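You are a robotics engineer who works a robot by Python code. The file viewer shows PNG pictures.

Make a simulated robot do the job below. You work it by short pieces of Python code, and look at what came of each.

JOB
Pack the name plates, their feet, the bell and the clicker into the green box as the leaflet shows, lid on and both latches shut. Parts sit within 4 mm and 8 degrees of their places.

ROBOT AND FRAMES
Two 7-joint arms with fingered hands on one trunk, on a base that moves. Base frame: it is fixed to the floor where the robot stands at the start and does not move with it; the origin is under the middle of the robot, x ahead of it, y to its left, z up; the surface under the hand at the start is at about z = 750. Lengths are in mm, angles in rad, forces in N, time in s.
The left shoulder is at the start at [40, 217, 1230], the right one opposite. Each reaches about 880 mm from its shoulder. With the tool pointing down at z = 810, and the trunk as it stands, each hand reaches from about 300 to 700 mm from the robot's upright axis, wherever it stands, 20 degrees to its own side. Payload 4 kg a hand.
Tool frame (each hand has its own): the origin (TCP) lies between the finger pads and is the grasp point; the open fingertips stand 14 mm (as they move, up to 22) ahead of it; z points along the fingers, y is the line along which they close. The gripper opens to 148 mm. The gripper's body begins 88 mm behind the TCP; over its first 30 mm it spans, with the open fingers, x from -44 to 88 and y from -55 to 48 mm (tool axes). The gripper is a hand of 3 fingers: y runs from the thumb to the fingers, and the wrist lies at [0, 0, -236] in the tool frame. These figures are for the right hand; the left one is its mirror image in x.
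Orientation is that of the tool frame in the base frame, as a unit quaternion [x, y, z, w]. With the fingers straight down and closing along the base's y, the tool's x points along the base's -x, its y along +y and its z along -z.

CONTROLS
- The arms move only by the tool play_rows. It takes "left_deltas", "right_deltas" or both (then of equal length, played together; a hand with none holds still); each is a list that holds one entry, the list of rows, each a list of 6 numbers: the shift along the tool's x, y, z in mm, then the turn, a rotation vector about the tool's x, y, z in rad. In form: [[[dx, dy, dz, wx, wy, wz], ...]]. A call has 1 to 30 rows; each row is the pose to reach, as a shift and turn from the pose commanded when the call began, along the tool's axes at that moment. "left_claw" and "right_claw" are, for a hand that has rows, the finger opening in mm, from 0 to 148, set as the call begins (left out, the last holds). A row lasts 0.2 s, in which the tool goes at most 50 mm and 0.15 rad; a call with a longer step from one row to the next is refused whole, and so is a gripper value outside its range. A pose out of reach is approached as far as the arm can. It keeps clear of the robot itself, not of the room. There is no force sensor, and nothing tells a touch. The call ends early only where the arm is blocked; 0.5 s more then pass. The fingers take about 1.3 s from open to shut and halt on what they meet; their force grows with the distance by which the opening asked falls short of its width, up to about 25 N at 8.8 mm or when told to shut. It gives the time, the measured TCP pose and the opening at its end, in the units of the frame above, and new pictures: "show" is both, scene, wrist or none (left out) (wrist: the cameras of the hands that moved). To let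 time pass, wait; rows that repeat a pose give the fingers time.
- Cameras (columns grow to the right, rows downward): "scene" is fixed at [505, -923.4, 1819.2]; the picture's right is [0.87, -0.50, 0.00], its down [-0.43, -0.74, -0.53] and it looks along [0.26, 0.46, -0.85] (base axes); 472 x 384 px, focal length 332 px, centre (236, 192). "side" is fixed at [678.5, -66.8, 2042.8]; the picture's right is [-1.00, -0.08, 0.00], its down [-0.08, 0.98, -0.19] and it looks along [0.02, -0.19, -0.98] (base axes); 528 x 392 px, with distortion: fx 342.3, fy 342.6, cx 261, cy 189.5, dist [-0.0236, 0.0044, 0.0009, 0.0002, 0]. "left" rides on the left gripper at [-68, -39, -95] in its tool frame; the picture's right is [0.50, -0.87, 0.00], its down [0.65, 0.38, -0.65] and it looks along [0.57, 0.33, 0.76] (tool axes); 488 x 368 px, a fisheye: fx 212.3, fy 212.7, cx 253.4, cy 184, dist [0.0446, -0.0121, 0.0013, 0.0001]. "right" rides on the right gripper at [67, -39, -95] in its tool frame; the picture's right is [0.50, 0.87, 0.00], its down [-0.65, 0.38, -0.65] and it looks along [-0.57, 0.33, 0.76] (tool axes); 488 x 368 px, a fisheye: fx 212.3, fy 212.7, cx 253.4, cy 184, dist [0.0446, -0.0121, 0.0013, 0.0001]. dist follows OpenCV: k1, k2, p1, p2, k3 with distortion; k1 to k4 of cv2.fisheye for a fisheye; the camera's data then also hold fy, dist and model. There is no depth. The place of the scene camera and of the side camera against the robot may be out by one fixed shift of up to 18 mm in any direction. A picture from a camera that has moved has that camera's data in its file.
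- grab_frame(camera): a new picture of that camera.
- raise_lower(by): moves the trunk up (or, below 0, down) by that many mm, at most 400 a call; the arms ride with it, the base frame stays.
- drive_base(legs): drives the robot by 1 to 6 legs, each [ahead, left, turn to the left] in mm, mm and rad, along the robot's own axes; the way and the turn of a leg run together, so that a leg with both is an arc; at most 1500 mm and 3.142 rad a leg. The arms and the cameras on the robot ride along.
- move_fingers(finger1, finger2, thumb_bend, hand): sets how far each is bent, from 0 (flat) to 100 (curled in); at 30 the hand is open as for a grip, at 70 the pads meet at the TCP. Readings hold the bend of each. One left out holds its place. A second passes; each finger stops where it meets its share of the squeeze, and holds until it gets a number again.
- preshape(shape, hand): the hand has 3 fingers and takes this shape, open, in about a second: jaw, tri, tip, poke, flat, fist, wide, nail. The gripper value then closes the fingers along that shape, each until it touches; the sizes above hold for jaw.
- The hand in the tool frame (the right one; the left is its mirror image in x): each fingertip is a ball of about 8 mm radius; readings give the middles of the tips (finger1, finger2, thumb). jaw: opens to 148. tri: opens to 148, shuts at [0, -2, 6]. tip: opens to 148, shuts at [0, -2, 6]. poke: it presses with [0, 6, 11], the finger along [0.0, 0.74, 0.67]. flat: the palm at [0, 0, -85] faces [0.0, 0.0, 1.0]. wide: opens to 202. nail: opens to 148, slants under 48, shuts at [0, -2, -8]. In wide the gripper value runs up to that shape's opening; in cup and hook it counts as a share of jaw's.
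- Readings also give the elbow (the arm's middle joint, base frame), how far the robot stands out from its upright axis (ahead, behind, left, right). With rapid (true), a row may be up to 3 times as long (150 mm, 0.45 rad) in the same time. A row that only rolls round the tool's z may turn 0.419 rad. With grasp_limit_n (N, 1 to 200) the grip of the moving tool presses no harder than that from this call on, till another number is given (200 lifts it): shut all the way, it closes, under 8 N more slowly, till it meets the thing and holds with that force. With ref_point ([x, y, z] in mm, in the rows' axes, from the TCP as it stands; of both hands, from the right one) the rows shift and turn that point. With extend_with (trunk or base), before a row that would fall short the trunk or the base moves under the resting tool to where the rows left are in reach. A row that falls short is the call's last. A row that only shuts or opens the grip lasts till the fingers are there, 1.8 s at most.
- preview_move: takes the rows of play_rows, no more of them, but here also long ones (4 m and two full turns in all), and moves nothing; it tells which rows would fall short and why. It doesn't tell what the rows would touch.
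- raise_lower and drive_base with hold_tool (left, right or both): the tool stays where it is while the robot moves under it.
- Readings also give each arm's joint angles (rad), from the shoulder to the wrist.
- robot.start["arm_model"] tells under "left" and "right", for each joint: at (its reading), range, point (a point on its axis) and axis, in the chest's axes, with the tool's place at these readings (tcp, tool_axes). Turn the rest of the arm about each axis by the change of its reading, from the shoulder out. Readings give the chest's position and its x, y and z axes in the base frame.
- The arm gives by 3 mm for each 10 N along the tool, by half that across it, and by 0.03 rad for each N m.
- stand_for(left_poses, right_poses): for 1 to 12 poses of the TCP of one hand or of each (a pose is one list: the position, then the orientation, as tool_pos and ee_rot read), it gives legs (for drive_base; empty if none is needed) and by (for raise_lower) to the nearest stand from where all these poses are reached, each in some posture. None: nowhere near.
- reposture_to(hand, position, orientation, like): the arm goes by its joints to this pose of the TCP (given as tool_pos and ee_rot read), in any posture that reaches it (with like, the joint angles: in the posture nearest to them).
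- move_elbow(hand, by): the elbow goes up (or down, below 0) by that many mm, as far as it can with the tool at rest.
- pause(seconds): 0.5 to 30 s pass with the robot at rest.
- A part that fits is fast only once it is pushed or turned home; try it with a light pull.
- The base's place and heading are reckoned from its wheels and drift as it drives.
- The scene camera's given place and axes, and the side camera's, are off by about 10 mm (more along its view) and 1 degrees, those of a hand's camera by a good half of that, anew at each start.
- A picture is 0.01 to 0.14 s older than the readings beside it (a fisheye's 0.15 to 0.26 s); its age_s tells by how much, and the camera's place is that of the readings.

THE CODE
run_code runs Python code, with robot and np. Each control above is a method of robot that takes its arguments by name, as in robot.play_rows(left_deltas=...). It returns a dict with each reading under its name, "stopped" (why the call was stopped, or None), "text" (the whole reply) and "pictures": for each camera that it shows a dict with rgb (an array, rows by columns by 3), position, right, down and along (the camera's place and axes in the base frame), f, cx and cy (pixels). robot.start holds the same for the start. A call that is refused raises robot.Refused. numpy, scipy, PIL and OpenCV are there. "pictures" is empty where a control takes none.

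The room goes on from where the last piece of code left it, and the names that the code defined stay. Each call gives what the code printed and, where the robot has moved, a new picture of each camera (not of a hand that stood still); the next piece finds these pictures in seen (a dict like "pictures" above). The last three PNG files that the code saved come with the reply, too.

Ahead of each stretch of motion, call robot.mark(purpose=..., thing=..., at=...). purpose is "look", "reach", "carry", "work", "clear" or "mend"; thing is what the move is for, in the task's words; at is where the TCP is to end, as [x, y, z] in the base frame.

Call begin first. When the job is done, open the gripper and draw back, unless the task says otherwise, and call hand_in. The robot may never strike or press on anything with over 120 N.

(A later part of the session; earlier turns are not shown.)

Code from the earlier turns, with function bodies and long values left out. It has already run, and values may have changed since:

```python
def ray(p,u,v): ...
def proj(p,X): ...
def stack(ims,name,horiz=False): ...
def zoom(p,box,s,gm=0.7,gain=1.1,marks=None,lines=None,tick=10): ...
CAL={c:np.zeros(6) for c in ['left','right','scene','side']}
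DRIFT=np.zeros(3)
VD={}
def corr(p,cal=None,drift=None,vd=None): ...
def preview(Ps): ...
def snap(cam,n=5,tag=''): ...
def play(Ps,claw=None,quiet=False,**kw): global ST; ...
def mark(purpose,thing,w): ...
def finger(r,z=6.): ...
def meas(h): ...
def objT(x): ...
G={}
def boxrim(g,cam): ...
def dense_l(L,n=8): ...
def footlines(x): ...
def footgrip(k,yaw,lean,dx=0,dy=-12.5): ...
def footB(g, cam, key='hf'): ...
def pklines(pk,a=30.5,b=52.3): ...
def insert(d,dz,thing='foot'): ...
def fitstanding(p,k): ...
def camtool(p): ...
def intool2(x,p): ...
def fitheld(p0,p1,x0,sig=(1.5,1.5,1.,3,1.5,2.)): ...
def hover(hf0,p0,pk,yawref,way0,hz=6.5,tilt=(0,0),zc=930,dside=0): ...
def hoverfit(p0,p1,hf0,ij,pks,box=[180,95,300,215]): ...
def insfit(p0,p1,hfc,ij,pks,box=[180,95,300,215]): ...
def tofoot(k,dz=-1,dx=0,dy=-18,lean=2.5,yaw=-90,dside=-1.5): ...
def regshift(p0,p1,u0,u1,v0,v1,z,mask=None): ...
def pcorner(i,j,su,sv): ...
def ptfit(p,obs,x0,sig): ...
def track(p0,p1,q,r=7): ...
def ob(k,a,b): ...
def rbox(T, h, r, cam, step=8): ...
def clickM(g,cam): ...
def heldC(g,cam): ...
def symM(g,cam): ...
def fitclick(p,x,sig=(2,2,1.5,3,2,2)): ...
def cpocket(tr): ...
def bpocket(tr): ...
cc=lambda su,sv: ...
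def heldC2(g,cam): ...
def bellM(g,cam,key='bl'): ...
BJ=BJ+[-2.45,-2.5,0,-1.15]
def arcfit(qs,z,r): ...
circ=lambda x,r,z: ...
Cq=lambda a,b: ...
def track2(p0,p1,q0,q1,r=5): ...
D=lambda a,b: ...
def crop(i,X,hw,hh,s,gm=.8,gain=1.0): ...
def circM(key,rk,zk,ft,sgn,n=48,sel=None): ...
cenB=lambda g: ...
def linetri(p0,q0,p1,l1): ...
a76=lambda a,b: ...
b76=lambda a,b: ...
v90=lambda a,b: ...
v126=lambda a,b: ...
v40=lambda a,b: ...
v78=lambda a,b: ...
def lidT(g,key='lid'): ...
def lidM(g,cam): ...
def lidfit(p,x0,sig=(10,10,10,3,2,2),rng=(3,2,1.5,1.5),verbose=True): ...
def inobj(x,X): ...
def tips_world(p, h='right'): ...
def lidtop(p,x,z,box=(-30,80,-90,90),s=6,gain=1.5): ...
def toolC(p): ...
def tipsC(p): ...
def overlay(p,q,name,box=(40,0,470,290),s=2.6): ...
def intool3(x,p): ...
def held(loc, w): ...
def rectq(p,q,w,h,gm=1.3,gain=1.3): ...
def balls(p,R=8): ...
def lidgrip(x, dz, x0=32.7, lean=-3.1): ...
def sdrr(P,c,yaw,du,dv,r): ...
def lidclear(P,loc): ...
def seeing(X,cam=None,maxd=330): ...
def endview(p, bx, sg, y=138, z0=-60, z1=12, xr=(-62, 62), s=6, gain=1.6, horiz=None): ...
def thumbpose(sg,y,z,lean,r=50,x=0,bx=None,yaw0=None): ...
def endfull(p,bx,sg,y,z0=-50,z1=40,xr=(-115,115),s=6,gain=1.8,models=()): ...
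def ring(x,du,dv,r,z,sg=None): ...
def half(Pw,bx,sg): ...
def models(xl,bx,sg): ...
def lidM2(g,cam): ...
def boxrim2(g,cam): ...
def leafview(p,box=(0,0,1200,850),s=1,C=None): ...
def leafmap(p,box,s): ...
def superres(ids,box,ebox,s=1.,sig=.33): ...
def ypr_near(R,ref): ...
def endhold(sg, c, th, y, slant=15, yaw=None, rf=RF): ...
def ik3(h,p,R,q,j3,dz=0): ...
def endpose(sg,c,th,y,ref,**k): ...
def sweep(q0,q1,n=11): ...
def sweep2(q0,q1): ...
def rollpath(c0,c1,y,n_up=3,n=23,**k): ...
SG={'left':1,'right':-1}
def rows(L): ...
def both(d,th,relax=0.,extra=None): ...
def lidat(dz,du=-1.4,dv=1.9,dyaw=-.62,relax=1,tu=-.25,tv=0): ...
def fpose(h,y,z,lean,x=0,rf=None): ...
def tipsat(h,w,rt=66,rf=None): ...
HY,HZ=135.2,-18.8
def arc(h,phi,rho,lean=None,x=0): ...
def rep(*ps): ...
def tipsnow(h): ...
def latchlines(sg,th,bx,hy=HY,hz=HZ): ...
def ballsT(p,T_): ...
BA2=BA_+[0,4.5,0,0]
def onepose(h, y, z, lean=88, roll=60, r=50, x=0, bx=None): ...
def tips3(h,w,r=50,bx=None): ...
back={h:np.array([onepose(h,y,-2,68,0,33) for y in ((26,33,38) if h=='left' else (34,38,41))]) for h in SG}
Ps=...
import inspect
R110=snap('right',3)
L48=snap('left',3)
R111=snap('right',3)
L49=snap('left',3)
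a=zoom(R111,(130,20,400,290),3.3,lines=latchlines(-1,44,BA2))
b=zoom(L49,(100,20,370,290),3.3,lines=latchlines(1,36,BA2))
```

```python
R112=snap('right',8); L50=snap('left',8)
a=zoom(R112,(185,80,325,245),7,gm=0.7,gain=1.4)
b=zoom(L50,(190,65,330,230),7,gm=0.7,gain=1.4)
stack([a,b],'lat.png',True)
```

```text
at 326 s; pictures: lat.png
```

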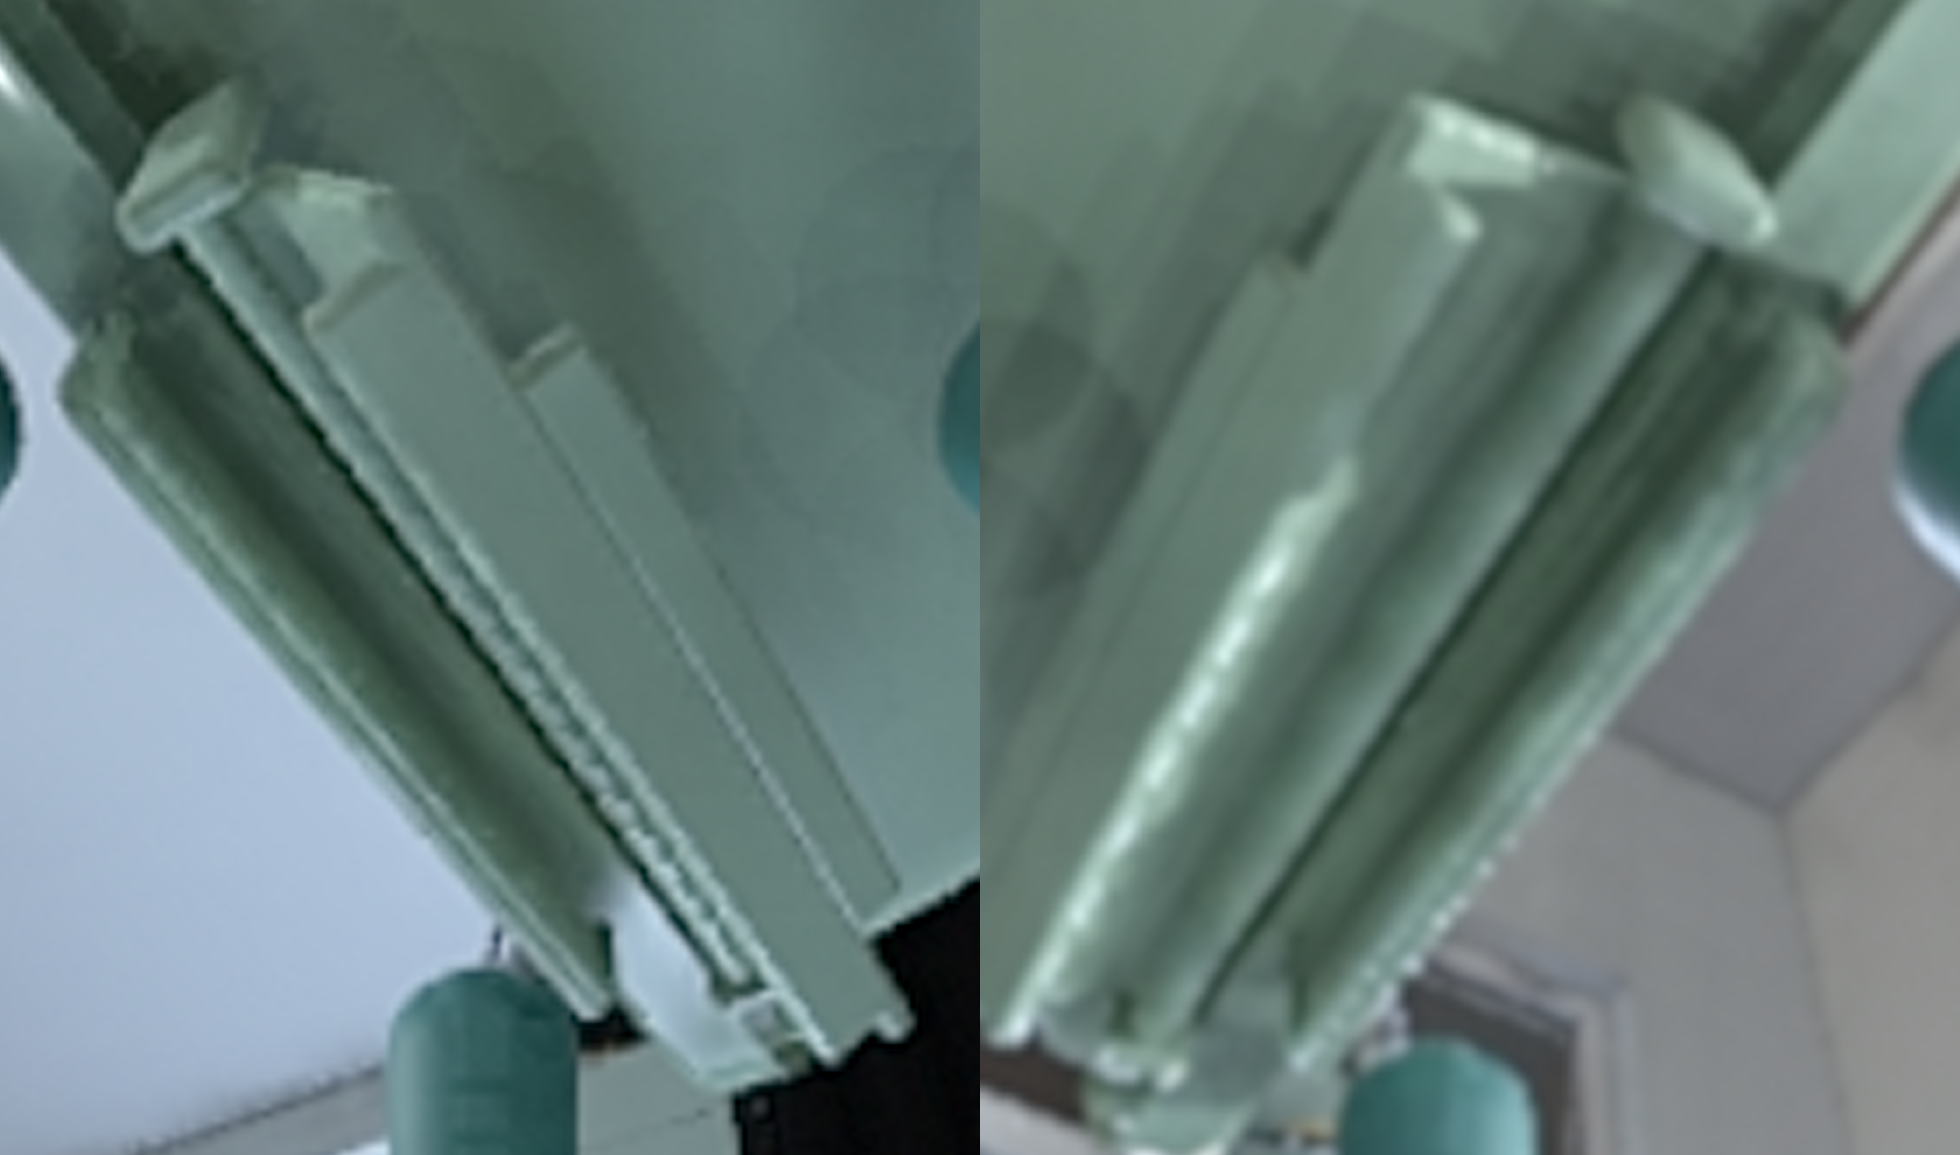

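```python
import types
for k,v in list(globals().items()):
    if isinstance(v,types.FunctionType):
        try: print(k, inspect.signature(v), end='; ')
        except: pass
a=zoom(R110,(215,70,325,210),8,gm=0.9,gain=1.1)
b=zoom(L48,(185,65,295,205),8,gm=1.0,gain=1.0)
stack([a,b],'lat.png',True)
```

```text
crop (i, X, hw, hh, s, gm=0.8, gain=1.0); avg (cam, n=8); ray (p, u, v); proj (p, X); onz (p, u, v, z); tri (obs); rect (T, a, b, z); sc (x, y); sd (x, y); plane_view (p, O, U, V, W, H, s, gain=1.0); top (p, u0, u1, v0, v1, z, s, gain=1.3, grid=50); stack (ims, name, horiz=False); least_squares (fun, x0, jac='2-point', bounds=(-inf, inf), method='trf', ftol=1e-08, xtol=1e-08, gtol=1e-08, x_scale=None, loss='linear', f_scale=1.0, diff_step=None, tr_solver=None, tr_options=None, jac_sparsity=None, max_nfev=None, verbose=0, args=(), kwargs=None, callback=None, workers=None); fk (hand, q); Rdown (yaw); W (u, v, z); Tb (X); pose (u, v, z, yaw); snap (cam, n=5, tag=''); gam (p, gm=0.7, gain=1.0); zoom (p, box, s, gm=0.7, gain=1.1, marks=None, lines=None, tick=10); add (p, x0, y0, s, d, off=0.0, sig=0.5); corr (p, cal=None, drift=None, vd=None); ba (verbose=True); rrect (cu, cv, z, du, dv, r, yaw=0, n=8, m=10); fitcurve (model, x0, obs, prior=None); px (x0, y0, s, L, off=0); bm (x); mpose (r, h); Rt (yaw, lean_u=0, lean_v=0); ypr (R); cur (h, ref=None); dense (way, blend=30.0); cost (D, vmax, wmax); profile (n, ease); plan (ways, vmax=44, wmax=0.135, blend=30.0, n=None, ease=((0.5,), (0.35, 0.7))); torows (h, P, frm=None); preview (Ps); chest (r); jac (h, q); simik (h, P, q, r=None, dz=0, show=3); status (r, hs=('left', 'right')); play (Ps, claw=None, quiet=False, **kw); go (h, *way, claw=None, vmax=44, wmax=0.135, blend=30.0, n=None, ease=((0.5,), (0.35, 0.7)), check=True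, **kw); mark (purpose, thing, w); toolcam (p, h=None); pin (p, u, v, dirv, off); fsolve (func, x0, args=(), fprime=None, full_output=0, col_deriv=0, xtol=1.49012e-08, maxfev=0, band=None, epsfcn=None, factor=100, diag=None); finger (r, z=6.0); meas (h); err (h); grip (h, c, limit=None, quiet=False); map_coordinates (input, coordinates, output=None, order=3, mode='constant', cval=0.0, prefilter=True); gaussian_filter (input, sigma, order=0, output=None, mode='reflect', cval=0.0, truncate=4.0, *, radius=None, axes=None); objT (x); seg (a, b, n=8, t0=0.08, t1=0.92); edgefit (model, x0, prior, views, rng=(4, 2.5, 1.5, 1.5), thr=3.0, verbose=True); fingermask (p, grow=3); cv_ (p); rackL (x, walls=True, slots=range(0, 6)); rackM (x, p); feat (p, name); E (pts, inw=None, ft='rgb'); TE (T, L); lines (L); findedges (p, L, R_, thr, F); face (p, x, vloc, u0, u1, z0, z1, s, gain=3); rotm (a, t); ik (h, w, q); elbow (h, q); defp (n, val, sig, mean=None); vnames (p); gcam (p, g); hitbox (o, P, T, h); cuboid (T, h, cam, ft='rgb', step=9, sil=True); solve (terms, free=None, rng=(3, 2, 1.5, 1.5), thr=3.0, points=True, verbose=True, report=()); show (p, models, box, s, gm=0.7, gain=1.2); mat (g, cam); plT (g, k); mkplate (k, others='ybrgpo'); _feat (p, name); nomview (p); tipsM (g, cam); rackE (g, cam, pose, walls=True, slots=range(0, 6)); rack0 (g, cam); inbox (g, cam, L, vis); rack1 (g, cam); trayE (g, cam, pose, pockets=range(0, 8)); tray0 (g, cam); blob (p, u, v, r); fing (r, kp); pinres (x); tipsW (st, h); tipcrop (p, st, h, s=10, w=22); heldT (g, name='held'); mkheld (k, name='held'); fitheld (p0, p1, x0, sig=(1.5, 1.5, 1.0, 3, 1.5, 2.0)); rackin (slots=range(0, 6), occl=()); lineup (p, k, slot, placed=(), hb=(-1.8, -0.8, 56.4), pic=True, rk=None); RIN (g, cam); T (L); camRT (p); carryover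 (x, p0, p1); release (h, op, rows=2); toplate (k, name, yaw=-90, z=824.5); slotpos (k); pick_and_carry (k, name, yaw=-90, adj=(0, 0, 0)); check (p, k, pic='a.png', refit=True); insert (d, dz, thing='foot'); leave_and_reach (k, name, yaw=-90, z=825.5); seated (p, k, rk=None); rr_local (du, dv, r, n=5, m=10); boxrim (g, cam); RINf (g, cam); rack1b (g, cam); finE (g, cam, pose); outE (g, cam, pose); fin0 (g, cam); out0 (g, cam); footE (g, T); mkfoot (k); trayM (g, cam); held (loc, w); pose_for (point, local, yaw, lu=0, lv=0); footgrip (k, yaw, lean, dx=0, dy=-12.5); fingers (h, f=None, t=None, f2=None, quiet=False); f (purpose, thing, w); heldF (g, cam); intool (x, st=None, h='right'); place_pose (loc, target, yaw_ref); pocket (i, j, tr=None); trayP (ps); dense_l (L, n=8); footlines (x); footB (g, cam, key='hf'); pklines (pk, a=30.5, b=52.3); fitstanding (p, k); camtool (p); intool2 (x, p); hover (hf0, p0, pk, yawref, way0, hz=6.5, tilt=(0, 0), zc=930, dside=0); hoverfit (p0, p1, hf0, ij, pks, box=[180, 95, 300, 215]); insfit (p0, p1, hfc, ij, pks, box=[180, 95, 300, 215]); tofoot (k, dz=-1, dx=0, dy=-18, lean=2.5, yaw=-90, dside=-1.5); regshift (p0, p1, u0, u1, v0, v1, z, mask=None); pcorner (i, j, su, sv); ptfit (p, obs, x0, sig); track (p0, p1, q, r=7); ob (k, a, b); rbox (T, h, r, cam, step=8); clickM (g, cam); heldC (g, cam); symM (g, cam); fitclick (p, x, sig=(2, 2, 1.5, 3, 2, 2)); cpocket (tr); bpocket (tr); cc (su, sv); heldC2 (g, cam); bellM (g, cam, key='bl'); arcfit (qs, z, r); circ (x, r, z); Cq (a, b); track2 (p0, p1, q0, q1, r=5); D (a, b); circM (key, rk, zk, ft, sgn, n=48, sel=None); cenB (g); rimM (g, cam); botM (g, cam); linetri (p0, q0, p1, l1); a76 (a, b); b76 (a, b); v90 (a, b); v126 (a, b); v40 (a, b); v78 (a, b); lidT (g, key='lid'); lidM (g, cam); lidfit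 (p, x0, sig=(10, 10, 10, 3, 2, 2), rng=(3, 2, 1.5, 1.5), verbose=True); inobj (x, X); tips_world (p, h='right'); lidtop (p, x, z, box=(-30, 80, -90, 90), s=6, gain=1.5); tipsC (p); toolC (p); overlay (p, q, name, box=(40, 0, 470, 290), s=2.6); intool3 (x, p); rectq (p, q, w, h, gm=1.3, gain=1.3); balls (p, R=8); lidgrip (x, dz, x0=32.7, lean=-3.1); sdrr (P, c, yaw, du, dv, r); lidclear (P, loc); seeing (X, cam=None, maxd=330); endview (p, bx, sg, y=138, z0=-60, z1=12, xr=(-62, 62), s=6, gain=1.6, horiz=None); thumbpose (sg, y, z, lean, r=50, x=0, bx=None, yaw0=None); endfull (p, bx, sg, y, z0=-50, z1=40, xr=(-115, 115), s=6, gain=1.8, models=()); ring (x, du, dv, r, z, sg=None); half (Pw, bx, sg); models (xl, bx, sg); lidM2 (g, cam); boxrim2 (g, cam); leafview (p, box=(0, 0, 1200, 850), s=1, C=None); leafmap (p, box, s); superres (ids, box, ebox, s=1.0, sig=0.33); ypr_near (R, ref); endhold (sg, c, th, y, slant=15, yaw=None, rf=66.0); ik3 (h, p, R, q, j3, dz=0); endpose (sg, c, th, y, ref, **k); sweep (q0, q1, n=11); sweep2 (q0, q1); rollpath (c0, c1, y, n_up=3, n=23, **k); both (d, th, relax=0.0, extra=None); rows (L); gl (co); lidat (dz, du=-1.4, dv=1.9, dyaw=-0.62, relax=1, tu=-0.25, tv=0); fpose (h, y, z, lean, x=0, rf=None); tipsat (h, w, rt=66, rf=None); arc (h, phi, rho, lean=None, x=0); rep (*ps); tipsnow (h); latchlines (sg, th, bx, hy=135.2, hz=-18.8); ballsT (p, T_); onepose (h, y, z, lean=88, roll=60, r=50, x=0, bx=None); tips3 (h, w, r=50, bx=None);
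at 326 s; pictures: lat.png
```

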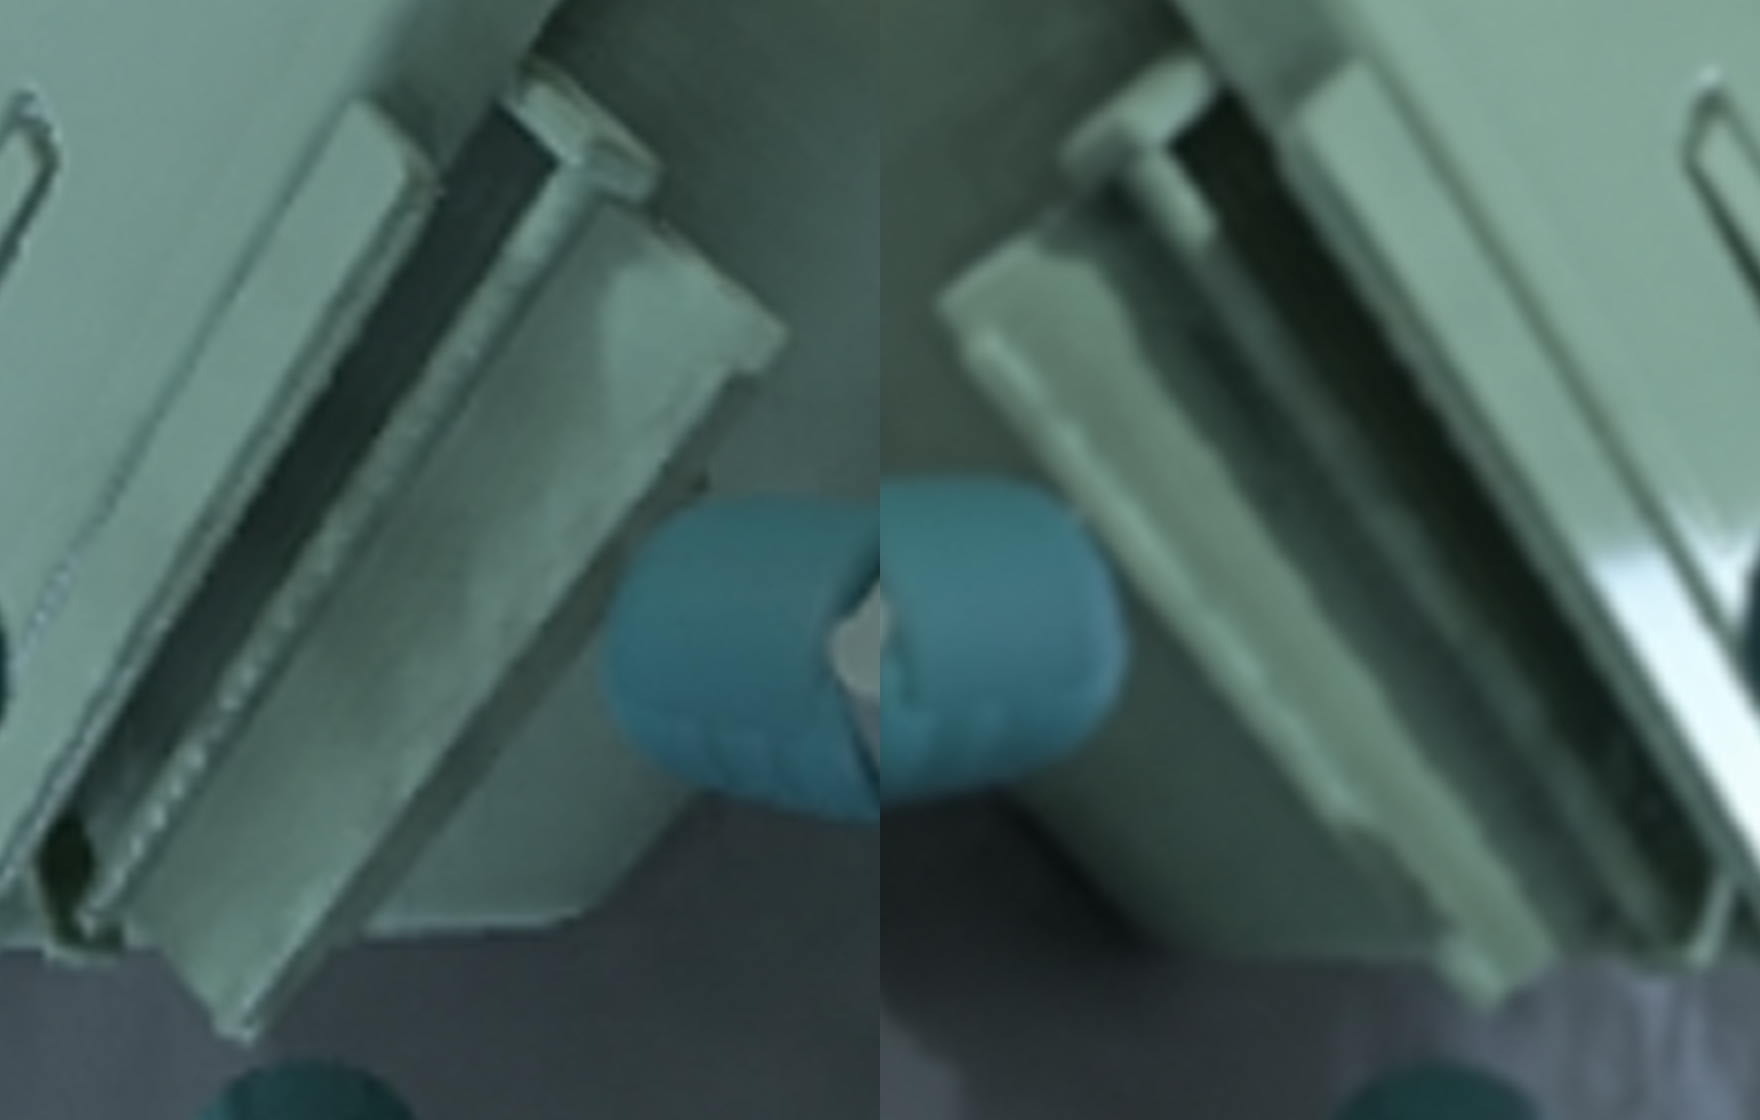

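```python
import dis
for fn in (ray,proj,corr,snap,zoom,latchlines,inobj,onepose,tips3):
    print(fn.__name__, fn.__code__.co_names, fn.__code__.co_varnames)
print(ray(R112,240,107))
print(latchlines(-1,44,BA2)[0])
print(R112['position'], R112['tag'], R112['id'])
```

```text
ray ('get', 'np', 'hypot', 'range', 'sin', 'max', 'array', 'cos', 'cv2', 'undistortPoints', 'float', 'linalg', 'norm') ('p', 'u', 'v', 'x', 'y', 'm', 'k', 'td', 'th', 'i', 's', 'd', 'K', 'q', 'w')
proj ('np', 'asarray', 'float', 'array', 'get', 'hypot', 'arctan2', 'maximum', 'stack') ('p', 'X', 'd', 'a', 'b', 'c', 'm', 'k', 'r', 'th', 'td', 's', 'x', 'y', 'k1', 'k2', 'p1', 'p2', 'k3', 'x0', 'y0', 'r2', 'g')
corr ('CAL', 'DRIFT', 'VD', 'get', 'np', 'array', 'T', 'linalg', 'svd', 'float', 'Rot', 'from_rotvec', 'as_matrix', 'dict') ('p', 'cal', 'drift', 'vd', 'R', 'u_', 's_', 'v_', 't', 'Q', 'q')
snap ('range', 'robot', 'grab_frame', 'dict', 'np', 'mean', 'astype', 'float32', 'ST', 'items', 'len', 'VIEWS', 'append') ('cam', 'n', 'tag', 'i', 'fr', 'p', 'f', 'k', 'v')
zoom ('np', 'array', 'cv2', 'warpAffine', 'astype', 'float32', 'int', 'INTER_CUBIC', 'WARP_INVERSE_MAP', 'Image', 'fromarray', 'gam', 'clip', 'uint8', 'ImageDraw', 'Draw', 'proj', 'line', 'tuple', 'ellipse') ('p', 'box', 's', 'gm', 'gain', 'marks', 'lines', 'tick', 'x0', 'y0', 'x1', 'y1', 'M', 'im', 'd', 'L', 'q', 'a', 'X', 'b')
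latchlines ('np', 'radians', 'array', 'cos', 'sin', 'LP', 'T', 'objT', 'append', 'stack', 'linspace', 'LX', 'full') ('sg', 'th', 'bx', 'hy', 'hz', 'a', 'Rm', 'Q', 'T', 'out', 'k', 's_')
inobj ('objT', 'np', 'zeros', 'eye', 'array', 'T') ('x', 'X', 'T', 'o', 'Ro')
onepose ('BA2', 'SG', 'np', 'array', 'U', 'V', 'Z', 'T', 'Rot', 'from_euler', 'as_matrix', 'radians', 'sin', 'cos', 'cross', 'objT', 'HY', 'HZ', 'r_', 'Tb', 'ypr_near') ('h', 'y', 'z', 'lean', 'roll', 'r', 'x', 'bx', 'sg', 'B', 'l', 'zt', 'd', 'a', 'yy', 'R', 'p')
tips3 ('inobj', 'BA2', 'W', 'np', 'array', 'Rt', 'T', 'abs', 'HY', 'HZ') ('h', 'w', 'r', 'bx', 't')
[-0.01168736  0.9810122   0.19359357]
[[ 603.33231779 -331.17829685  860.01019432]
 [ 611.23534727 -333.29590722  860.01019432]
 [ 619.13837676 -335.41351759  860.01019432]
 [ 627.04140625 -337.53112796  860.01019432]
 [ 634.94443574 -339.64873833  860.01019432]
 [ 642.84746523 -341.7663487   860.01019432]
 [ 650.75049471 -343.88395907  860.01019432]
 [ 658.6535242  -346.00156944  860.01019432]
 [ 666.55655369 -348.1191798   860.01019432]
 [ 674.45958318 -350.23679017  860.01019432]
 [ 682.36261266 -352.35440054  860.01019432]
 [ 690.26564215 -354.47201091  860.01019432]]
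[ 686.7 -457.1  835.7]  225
at 326 s; pictures: none, as the robot has not moved
```

```python
print(CAL, DRIFT, VD if len(VD)<10 else len(VD))
def yzray(p,q,sg,bx=None):
    bx=BA2 if bx is None else bx
    b6=np.r_[bx[:4],0,0] if len(bx)==4 else bx
    c=corr(p); o=np.array(c['position']); d=ray(c,*q)
    A=inobj(b6,np.array([o,o+d])); o=A[0]; d=A[1]-A[0]
    return np.array([o[0],sg*o[1]-HY,o[2]-HZ]), np.array([d[0],sg*d[1],d[2]])
def edge2(obs,sg):
    A=[];b=[]
    for p,q in obs:
        o,d=yzray(p,q,sg); n=np.array([-d[2],d[1]]); n/=np.linalg.norm(n)
        A.append(n); b.append(n@o[1:])
    A=np.array(A);b=np.array(b); x=np.linalg.lstsq(A,b,rcond=None)[0]
    xs=[]
    for p,q in obs:
        o,d=yzray(p,q,sg); t=((x-o[1:])@d[1:])/(d[1:]@d[1:]); xs.append(o[0]+t*d[0])
    return x.round(1),(A@x-b).round(1),np.round(xs,1)
r2=lambda a,b:(185+a/7-.5,80+b/7-.5); l2=lambda a,b:(190+(a-980)/7-.5,65+b/7-.5)
r0=lambda a,b:(215+a/8-.5,70+b/8-.5); l0=lambda a,b:(185+(a-880)/8-.5,65+b/8-.5)
print('R flap corner',edge2([(R112,r2(385,190)),(R112,r2(910,1025)),(R110,r0(785,333)),(R110,r0(245,1042))],-1))
print('R rod',edge2([(R112,r2(205,225)),(R112,r2(745,975)),(R110,r0(585,170)),(R110,r0(100,915))],-1))
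print('R tab lid top edge',edge2([(R112,r2(65,390)),(R112,r2(590,1015)),(R110,r0(410,160)),(R110,r0(10,860))],-1))
print('R lip tip',edge2([(R112,r2(310,320)),(R112,r2(828,1055)),(R110,r0(715,365)),(R110,r0(235,1000))],-1))
print('R ftab',edge2([(R112,r2(578,340)),(R112,r2(897,885)),(R110,r0(712,480)),(R110,r0(350,935))],-1))
print('L flap corner',edge2([(L50,l2(1415,100)),(L48,l0(940,300)),(L48,l0(1490,1010))],1))
print('L rod',edge2([(L50,l2(1670,235)),(L50,l2(1170,1030)),(L48,l0(1140,160)),(L48,l0(1660,950))],1))
print('L lip tip',edge2([(L50,l2(1470,225)),(L50,l2(1020,1030)),(L48,l0(985,340)),(L48,l0(1465,965))],1))
for p,sg in ((R112,-1),(R110,-1),(L50,1),(L48,1)): print(yzray(p,(253,184),sg)[0].round(1))
a=zoom(corr(R112),(185,80,325,245),7,gm=0.7,gain=1.4,lines=latchlines(-1,44,BA2))
b=zoom(corr(L50),(190,65,330,230),7,gm=0.7,gain=1.4,lines=latchlines(1,36,BA2))
stack([a,b],'lat.png',True)
```

```text
{'left': array([-0.49149948,  3.42645913,  2.91903155,  0.00182301, -0.00840556,  0.01579899]), 'right': array([ 0.72320114, -1.16061562, -1.05280889, -0.00411145, -0.00450777,  0.00492598]), 'scene': array([12.12567709, -6.56293147, -7.51509783, -0.01899424,  0.00364734,  0.00437062]), 'side': array([-11.21697353,  10.28016673,  10.85893426,   0.01739267,   0.00025083,  -0.00285237])} [1.3663456  0.34319941 0.00588177] 119
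R flap corner (array([ 18.4, -12.5]), array([-0. ,  0. ,  0.1, -0.1]), array([ 45.9, -42.9,  46.2, -44. ]))
R rod (array([4.6, 2.2]), array([-0.2,  0.2,  0.3, -0.3]), array([ 46.5, -43.5,  47.3, -41.6]))
R tab lid top edge (array([ 6.8, 17.3]), array([-0.2,  0.1,  0.7, -0.7]), array([ 42.5, -38. ,  42.5, -33.2]))
R lip tip (array([21.3, -5.2]), array([ 0. , -0. , -0.1,  0.1]), array([ 42.3, -38.8,  42.1, -34.5]))
R ftab (array([ 16.9, -17.3]), array([ 0.1, -0.1, -0.3,  0.3]), array([ 31.1, -25.9,  31.5, -28.1]))
L flap corner (array([  7.7, -19.9]), array([-0. ,  0.3, -0.3]), array([ 44.8,  46.9, -45.8]))
L rod (array([2.1, 0.5]), array([-0.9,  0.8,  0.9, -0.9]), array([ 44.3, -43.8,  47.4, -45.5]))
L lip tip (array([ 12.8, -13.5]), array([-0.2,  0.2,  0.3, -0.3]), array([ 40.8, -39.7,  43. , -33.5]))
[ 69.1 101.1 -29.9]
[ 70.  113.8  86.7]
[ 63.3 100.1 -26.3]
[ 64.3 111.4  85.1]
at 326 s; pictures: lat.png
```

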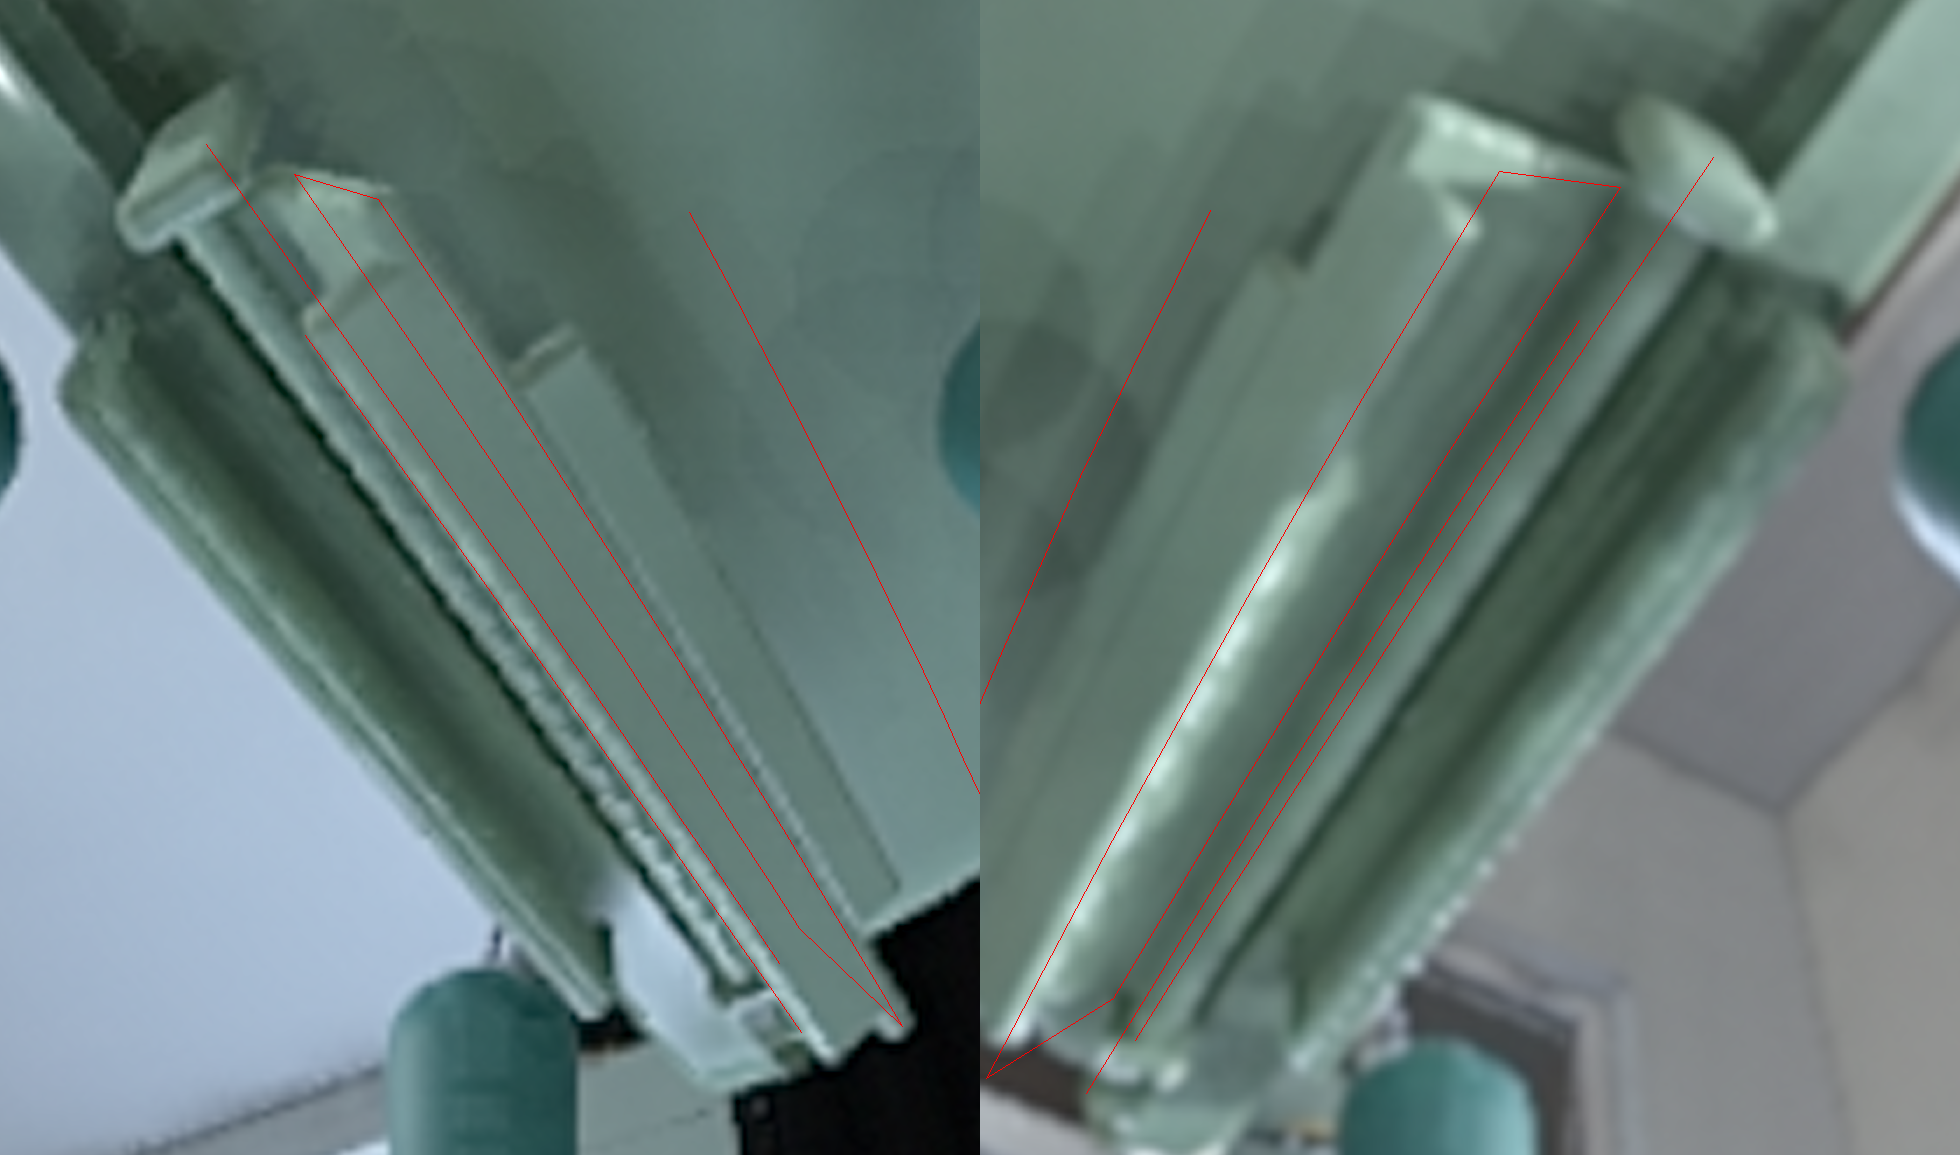

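```python
for p in (R112,L50):
    c=corr(p); c0=corr(p,drift=np.zeros(3))
    print(np.array(c['position'])-np.array(p['position']), np.array(c0['position'])-np.array(p['position']), VD.get(p['id']))
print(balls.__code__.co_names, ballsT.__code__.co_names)
out=[]
for p,bx_,sg in ((R112,(120,95,400,270),-1),(L50,(105,85,385,260),1)):
    try:
        B_=balls(p)
    except Exception as e:
        print(e); B_=[]
    out.append(zoom(corr(p),bx_,3.5,gm=0.7,gain=1.3,lines=B_))
stack(out,'lat.png',True)
for h in ('left','right'): print(h, tips3(h,meas(h)).round(1))
```

```text
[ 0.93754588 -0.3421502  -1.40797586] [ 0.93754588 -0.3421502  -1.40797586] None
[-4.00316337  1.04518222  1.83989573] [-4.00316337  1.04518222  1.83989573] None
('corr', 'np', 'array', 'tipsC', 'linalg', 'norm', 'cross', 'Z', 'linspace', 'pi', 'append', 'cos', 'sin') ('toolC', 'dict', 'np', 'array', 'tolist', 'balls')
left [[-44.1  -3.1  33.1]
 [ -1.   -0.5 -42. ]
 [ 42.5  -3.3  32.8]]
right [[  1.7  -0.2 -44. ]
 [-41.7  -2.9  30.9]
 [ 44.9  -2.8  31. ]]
at 326 s; pictures: lat.png
```

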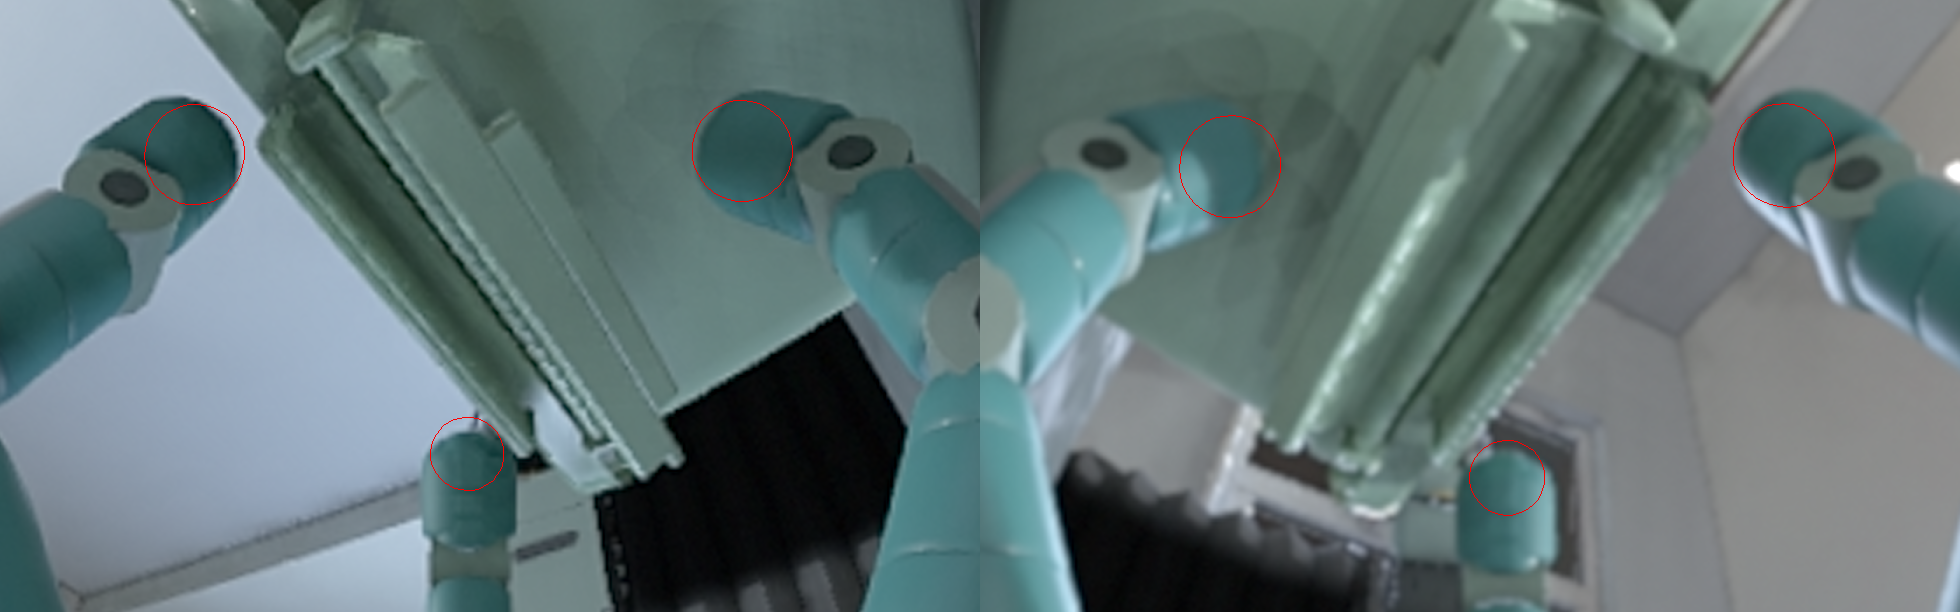

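```python
print({k:np.round(v,1) for k,v in G.items() if any(s in k.lower() for s in ('box','rim','bx','lid'))})
print(finger(50))
print(BJ if np.size(BJ)<20 else '')
# box silhouette/bottom edge in the present pictures
a=zoom(corr(R112),(130,0,430,260),3.2,gm=0.6,gain=1.4)
b=zoom(corr(L50),(70,0,370,260),3.2,gm=0.6,gain=1.4)
stack([a,b],'lat.png',True)
```

```text
{'box': array([712.2, -40.2, 885. ,  -1. ]), 'lid': array([711.9, -37.3, 873.5,  -2. ,   0. ,   0. ])}
(array([[ 39.        , -93.        ],
       [ 66.22711328, -48.69780703],
       [ 63.32150558, -16.32795309],
       [ 50.        ,   6.        ]]), array([31.57393152, 36.70321264]))
[714.42775227 -44.01341042 885.03428496  -1.02210374]
at 326 s; pictures: lat.png
```

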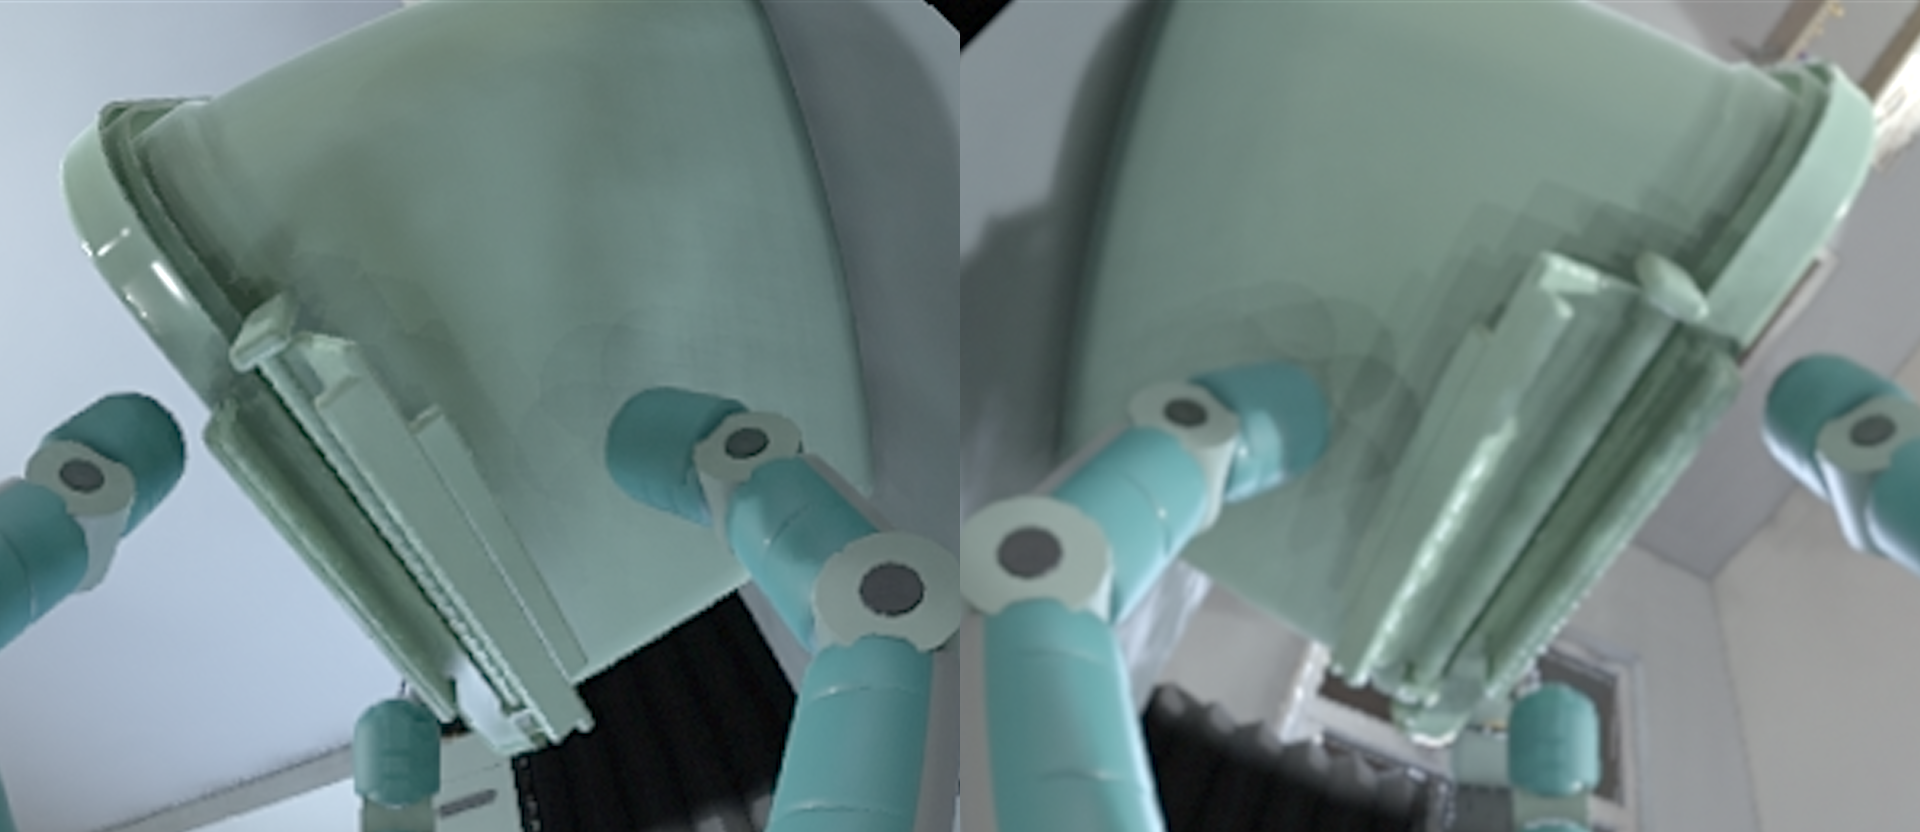

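```python
def onlev(p,q,sg,z):
    o,d=yzray(p,q,sg); t=(z-o[2])/d[2]; return (o+t*d).round(1)
zm=761.4-883+18.8
for q in ((860,400),(838,270),(868,480)):
    print('R bottom',onlev(R112,(130+q[0]/3.2,q[1]/3.2),-1,zm))
for q in ((1070,400),(1090,240),(1062,470)):
    print('L bottom',onlev(L50,(70+(q[0]-960)/3.2,q[1]/3.2),1,zm))
for q in ((380,938),(560,922)):
    print('R110 bottom',onlev(R110,r0(*q),-1,zm))
def onx(p,q,sg,x):
    o,d=yzray(p,q,sg); t=(x-o[0])/d[0]; return (o+t*d).round(1)
print('R bracket root',onx(R112,r2(232,82),-1,50), onx(R112,r2(268,105),-1,47), onx(R112,r2(120,215),-1,50))
print('L bracket root',onx(L50,l2(1640,97),1,49), onx(L50,l2(1615,120),1,46), onx(L50,l2(1778,215),1,49))
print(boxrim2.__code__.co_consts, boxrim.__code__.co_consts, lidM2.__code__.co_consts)
```

```text
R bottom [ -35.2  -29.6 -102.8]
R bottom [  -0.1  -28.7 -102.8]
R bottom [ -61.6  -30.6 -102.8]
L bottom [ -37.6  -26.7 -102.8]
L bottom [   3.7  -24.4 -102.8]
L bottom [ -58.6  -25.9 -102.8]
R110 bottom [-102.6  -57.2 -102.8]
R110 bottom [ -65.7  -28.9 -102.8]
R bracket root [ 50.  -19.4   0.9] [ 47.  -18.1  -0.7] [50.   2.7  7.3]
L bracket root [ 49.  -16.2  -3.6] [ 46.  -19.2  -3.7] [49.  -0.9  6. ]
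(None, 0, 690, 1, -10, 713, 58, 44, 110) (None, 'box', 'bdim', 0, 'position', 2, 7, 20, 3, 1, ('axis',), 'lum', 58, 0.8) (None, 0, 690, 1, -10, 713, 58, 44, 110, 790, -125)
at 326 s; pictures: none, as the robot has not moved
```

```python
ROD={'left':np.array([1.5,0.5]),'right':np.array([3.8,2.0])}
ADJ={'left':np.array([0,0.3]),'right':np.array([-0.5,0.8])}
def Eat(ph,rho=23): a=np.radians(ph); return rho*np.array([np.sin(a),-np.cos(a)])
OFFS=np.array([[0,-9,-4.6],[45,-9,-4.6],[60,-7.9,-5.3],[75,-6,-6.4],[90,-3.8,-7.5],[105,-0.7,-8.5],[120,3.1,-8],[135,6.4,-5.8],[148,8.2,-2.5]])
def ballat(h,ph):
    return ROD[h]+ADJ[h]+Eat(ph)+np.array([np.interp(ph,OFFS[:,0],OFFS[:,1]),np.interp(ph,OFFS[:,0],OFFS[:,2])])
PL={}
for h in ('left','right'):
    pts=[np.array([-3.5,-38.5]),np.array([-6.5,-32.]),ballat(h,0)+[-0.5,0]]+[ballat(h,p) for p in (8,20,33,46,60,75,88,99,105)]
    if h=='right': pts[0]=np.array([-2,-38.]); pts[1]=np.array([-3.5,-31.])
    print(h,np.round(pts,1).tolist())
    PL[h]=np.array([onepose(h,*p) for p in pts])
preview(PL)
mark('work','latches',PL['left'][-1])
r=play(PL)
for h in ('left','right'): print(h, tips3(h,meas(h)).round(1).tolist())
```

```text
left [[-3.5, -38.5], [-6.5, -32.0], [-8.0, -26.8], [-4.3, -26.6], [0.4, -25.4], [5.0, -23.1], [9.1, -19.8], [13.5, -16.0], [17.7, -11.6], [20.4, -7.4], [22.3, -3.7], [23.0, -1.7]]
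right [[-2.0, -38.0], [-3.5, -31.0], [-6.2, -24.8], [-2.5, -24.6], [2.2, -23.4], [6.8, -21.1], [10.9, -17.8], [15.3, -14.0], [19.5, -9.6], [22.2, -5.4], [24.1, -1.7], [24.8, 0.3]]
every row is in reach
left fingertips at the last pose, as now bent (base frame): [[723.0, -57.0, 864.0], [681.0, -49.0, 938.0], [764.0, -71.0, 938.0]]
right fingertips at the last pose, as now bent (base frame): [[641.0, -366.0, 865.0], [600.0, -352.0, 939.0], [683.0, -374.0, 940.0]]
left at [715.8 122.4 912.2  59.2  -1.5 -87.8] cmd-err [ 0.1 -0.  -0.4  0.2  0.1  0.1] open 83.3 bend [48.0, 48.0, 47.0] 
   tips [[-42.8, 25.4, 4.5], [43.1, 25.1, 6.2], [-0.2, -50.1, 5.7]] q [ 0.93  0.6  -0.84  1.21 -1.08  1.43 -0.82] elbow [451. 444. 920.]
right at [ 712.  -204.   914.9  119.     1.6   88. ] cmd-err [ 2.   0.2  0.3  0.   0.1 -0. ] open 83.7 bend [47.0, 47.0, 48.0] 
   tips [[44.3, 25.2, 6.1], [-43.0, 24.7, 6.3], [0.2, -49.6, 6.1]] q [ 1.21  0.83 -1.42  0.92 -0.68  1.77 -1.32] elbow [ 429. -429.  999.]
t 328.4 stopped None chest z 1089.1
left [[-43.1, 20.3, 72.9], [-0.0, 23.1, -2.2], [43.5, 20.4, 72.6]]
right [[2.0, 24.6, 0.5], [-41.4, 21.9, 75.4], [45.2, 22.0, 75.5]]
at 328 s; pictures: scene, right, left, side
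```

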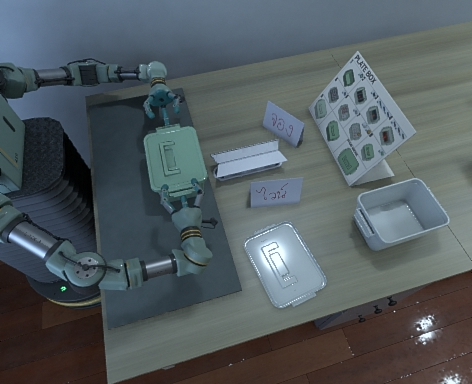

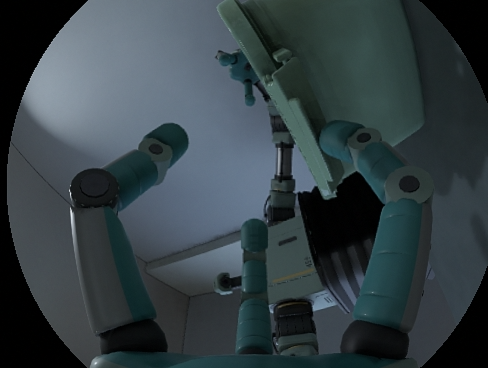

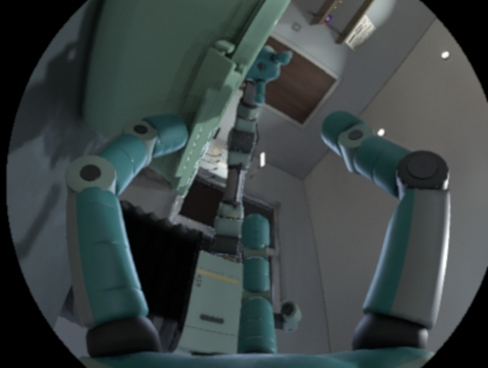

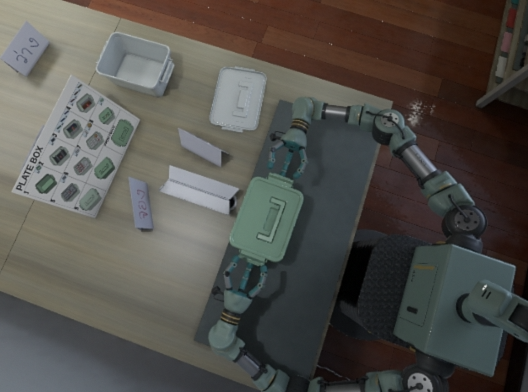

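```python
R113=snap('right',8); L51=snap('left',8)
def latch2(h,phE,rod=None,bx=None):
    # closed-state profile relative to rod; phE = angle of finger-tab tip (148 when shut)
    bx=BA2 if bx is None else bx
    rod=ROD[h] if rod is None else rod
    a=np.radians(phE-148); Rm=np.array([[np.cos(a),-np.sin(a)],[np.sin(a),np.cos(a)]])
    prof=[((0,0),47),((7,19.3),45),((12.3,19.5),29),((-1,18),40.5)]
    T_=objT(np.r_[bx[:4],0,0]); out=[]
    for (q,xw) in prof:
        y,z=Rm@np.array(q)+rod
        P=np.c_[np.linspace(-xw,xw,12)+1.5,np.full(12,SG[h]*(HY+y)),np.full(12,HZ+z)]
        out.append(T_[0]+P@T_[1].T if isinstance(T_,tuple) else None)
    return out
t_=objT(np.r_[BA2[:4],0,0]); print(type(t_), t_)
a=zoom(corr(R113),(205,0,385,210),5.3,gm=0.7,gain=1.5)
b=zoom(corr(L51),(130,0,310,210),5.3,gm=0.7,gain=1.4)
stack([a,b],'lat.png',True)
```

```text
<class 'function'> <function objT.<locals>.<lambda> at 0x7ff39117fa60>
at 328 s; pictures: lat.png
```

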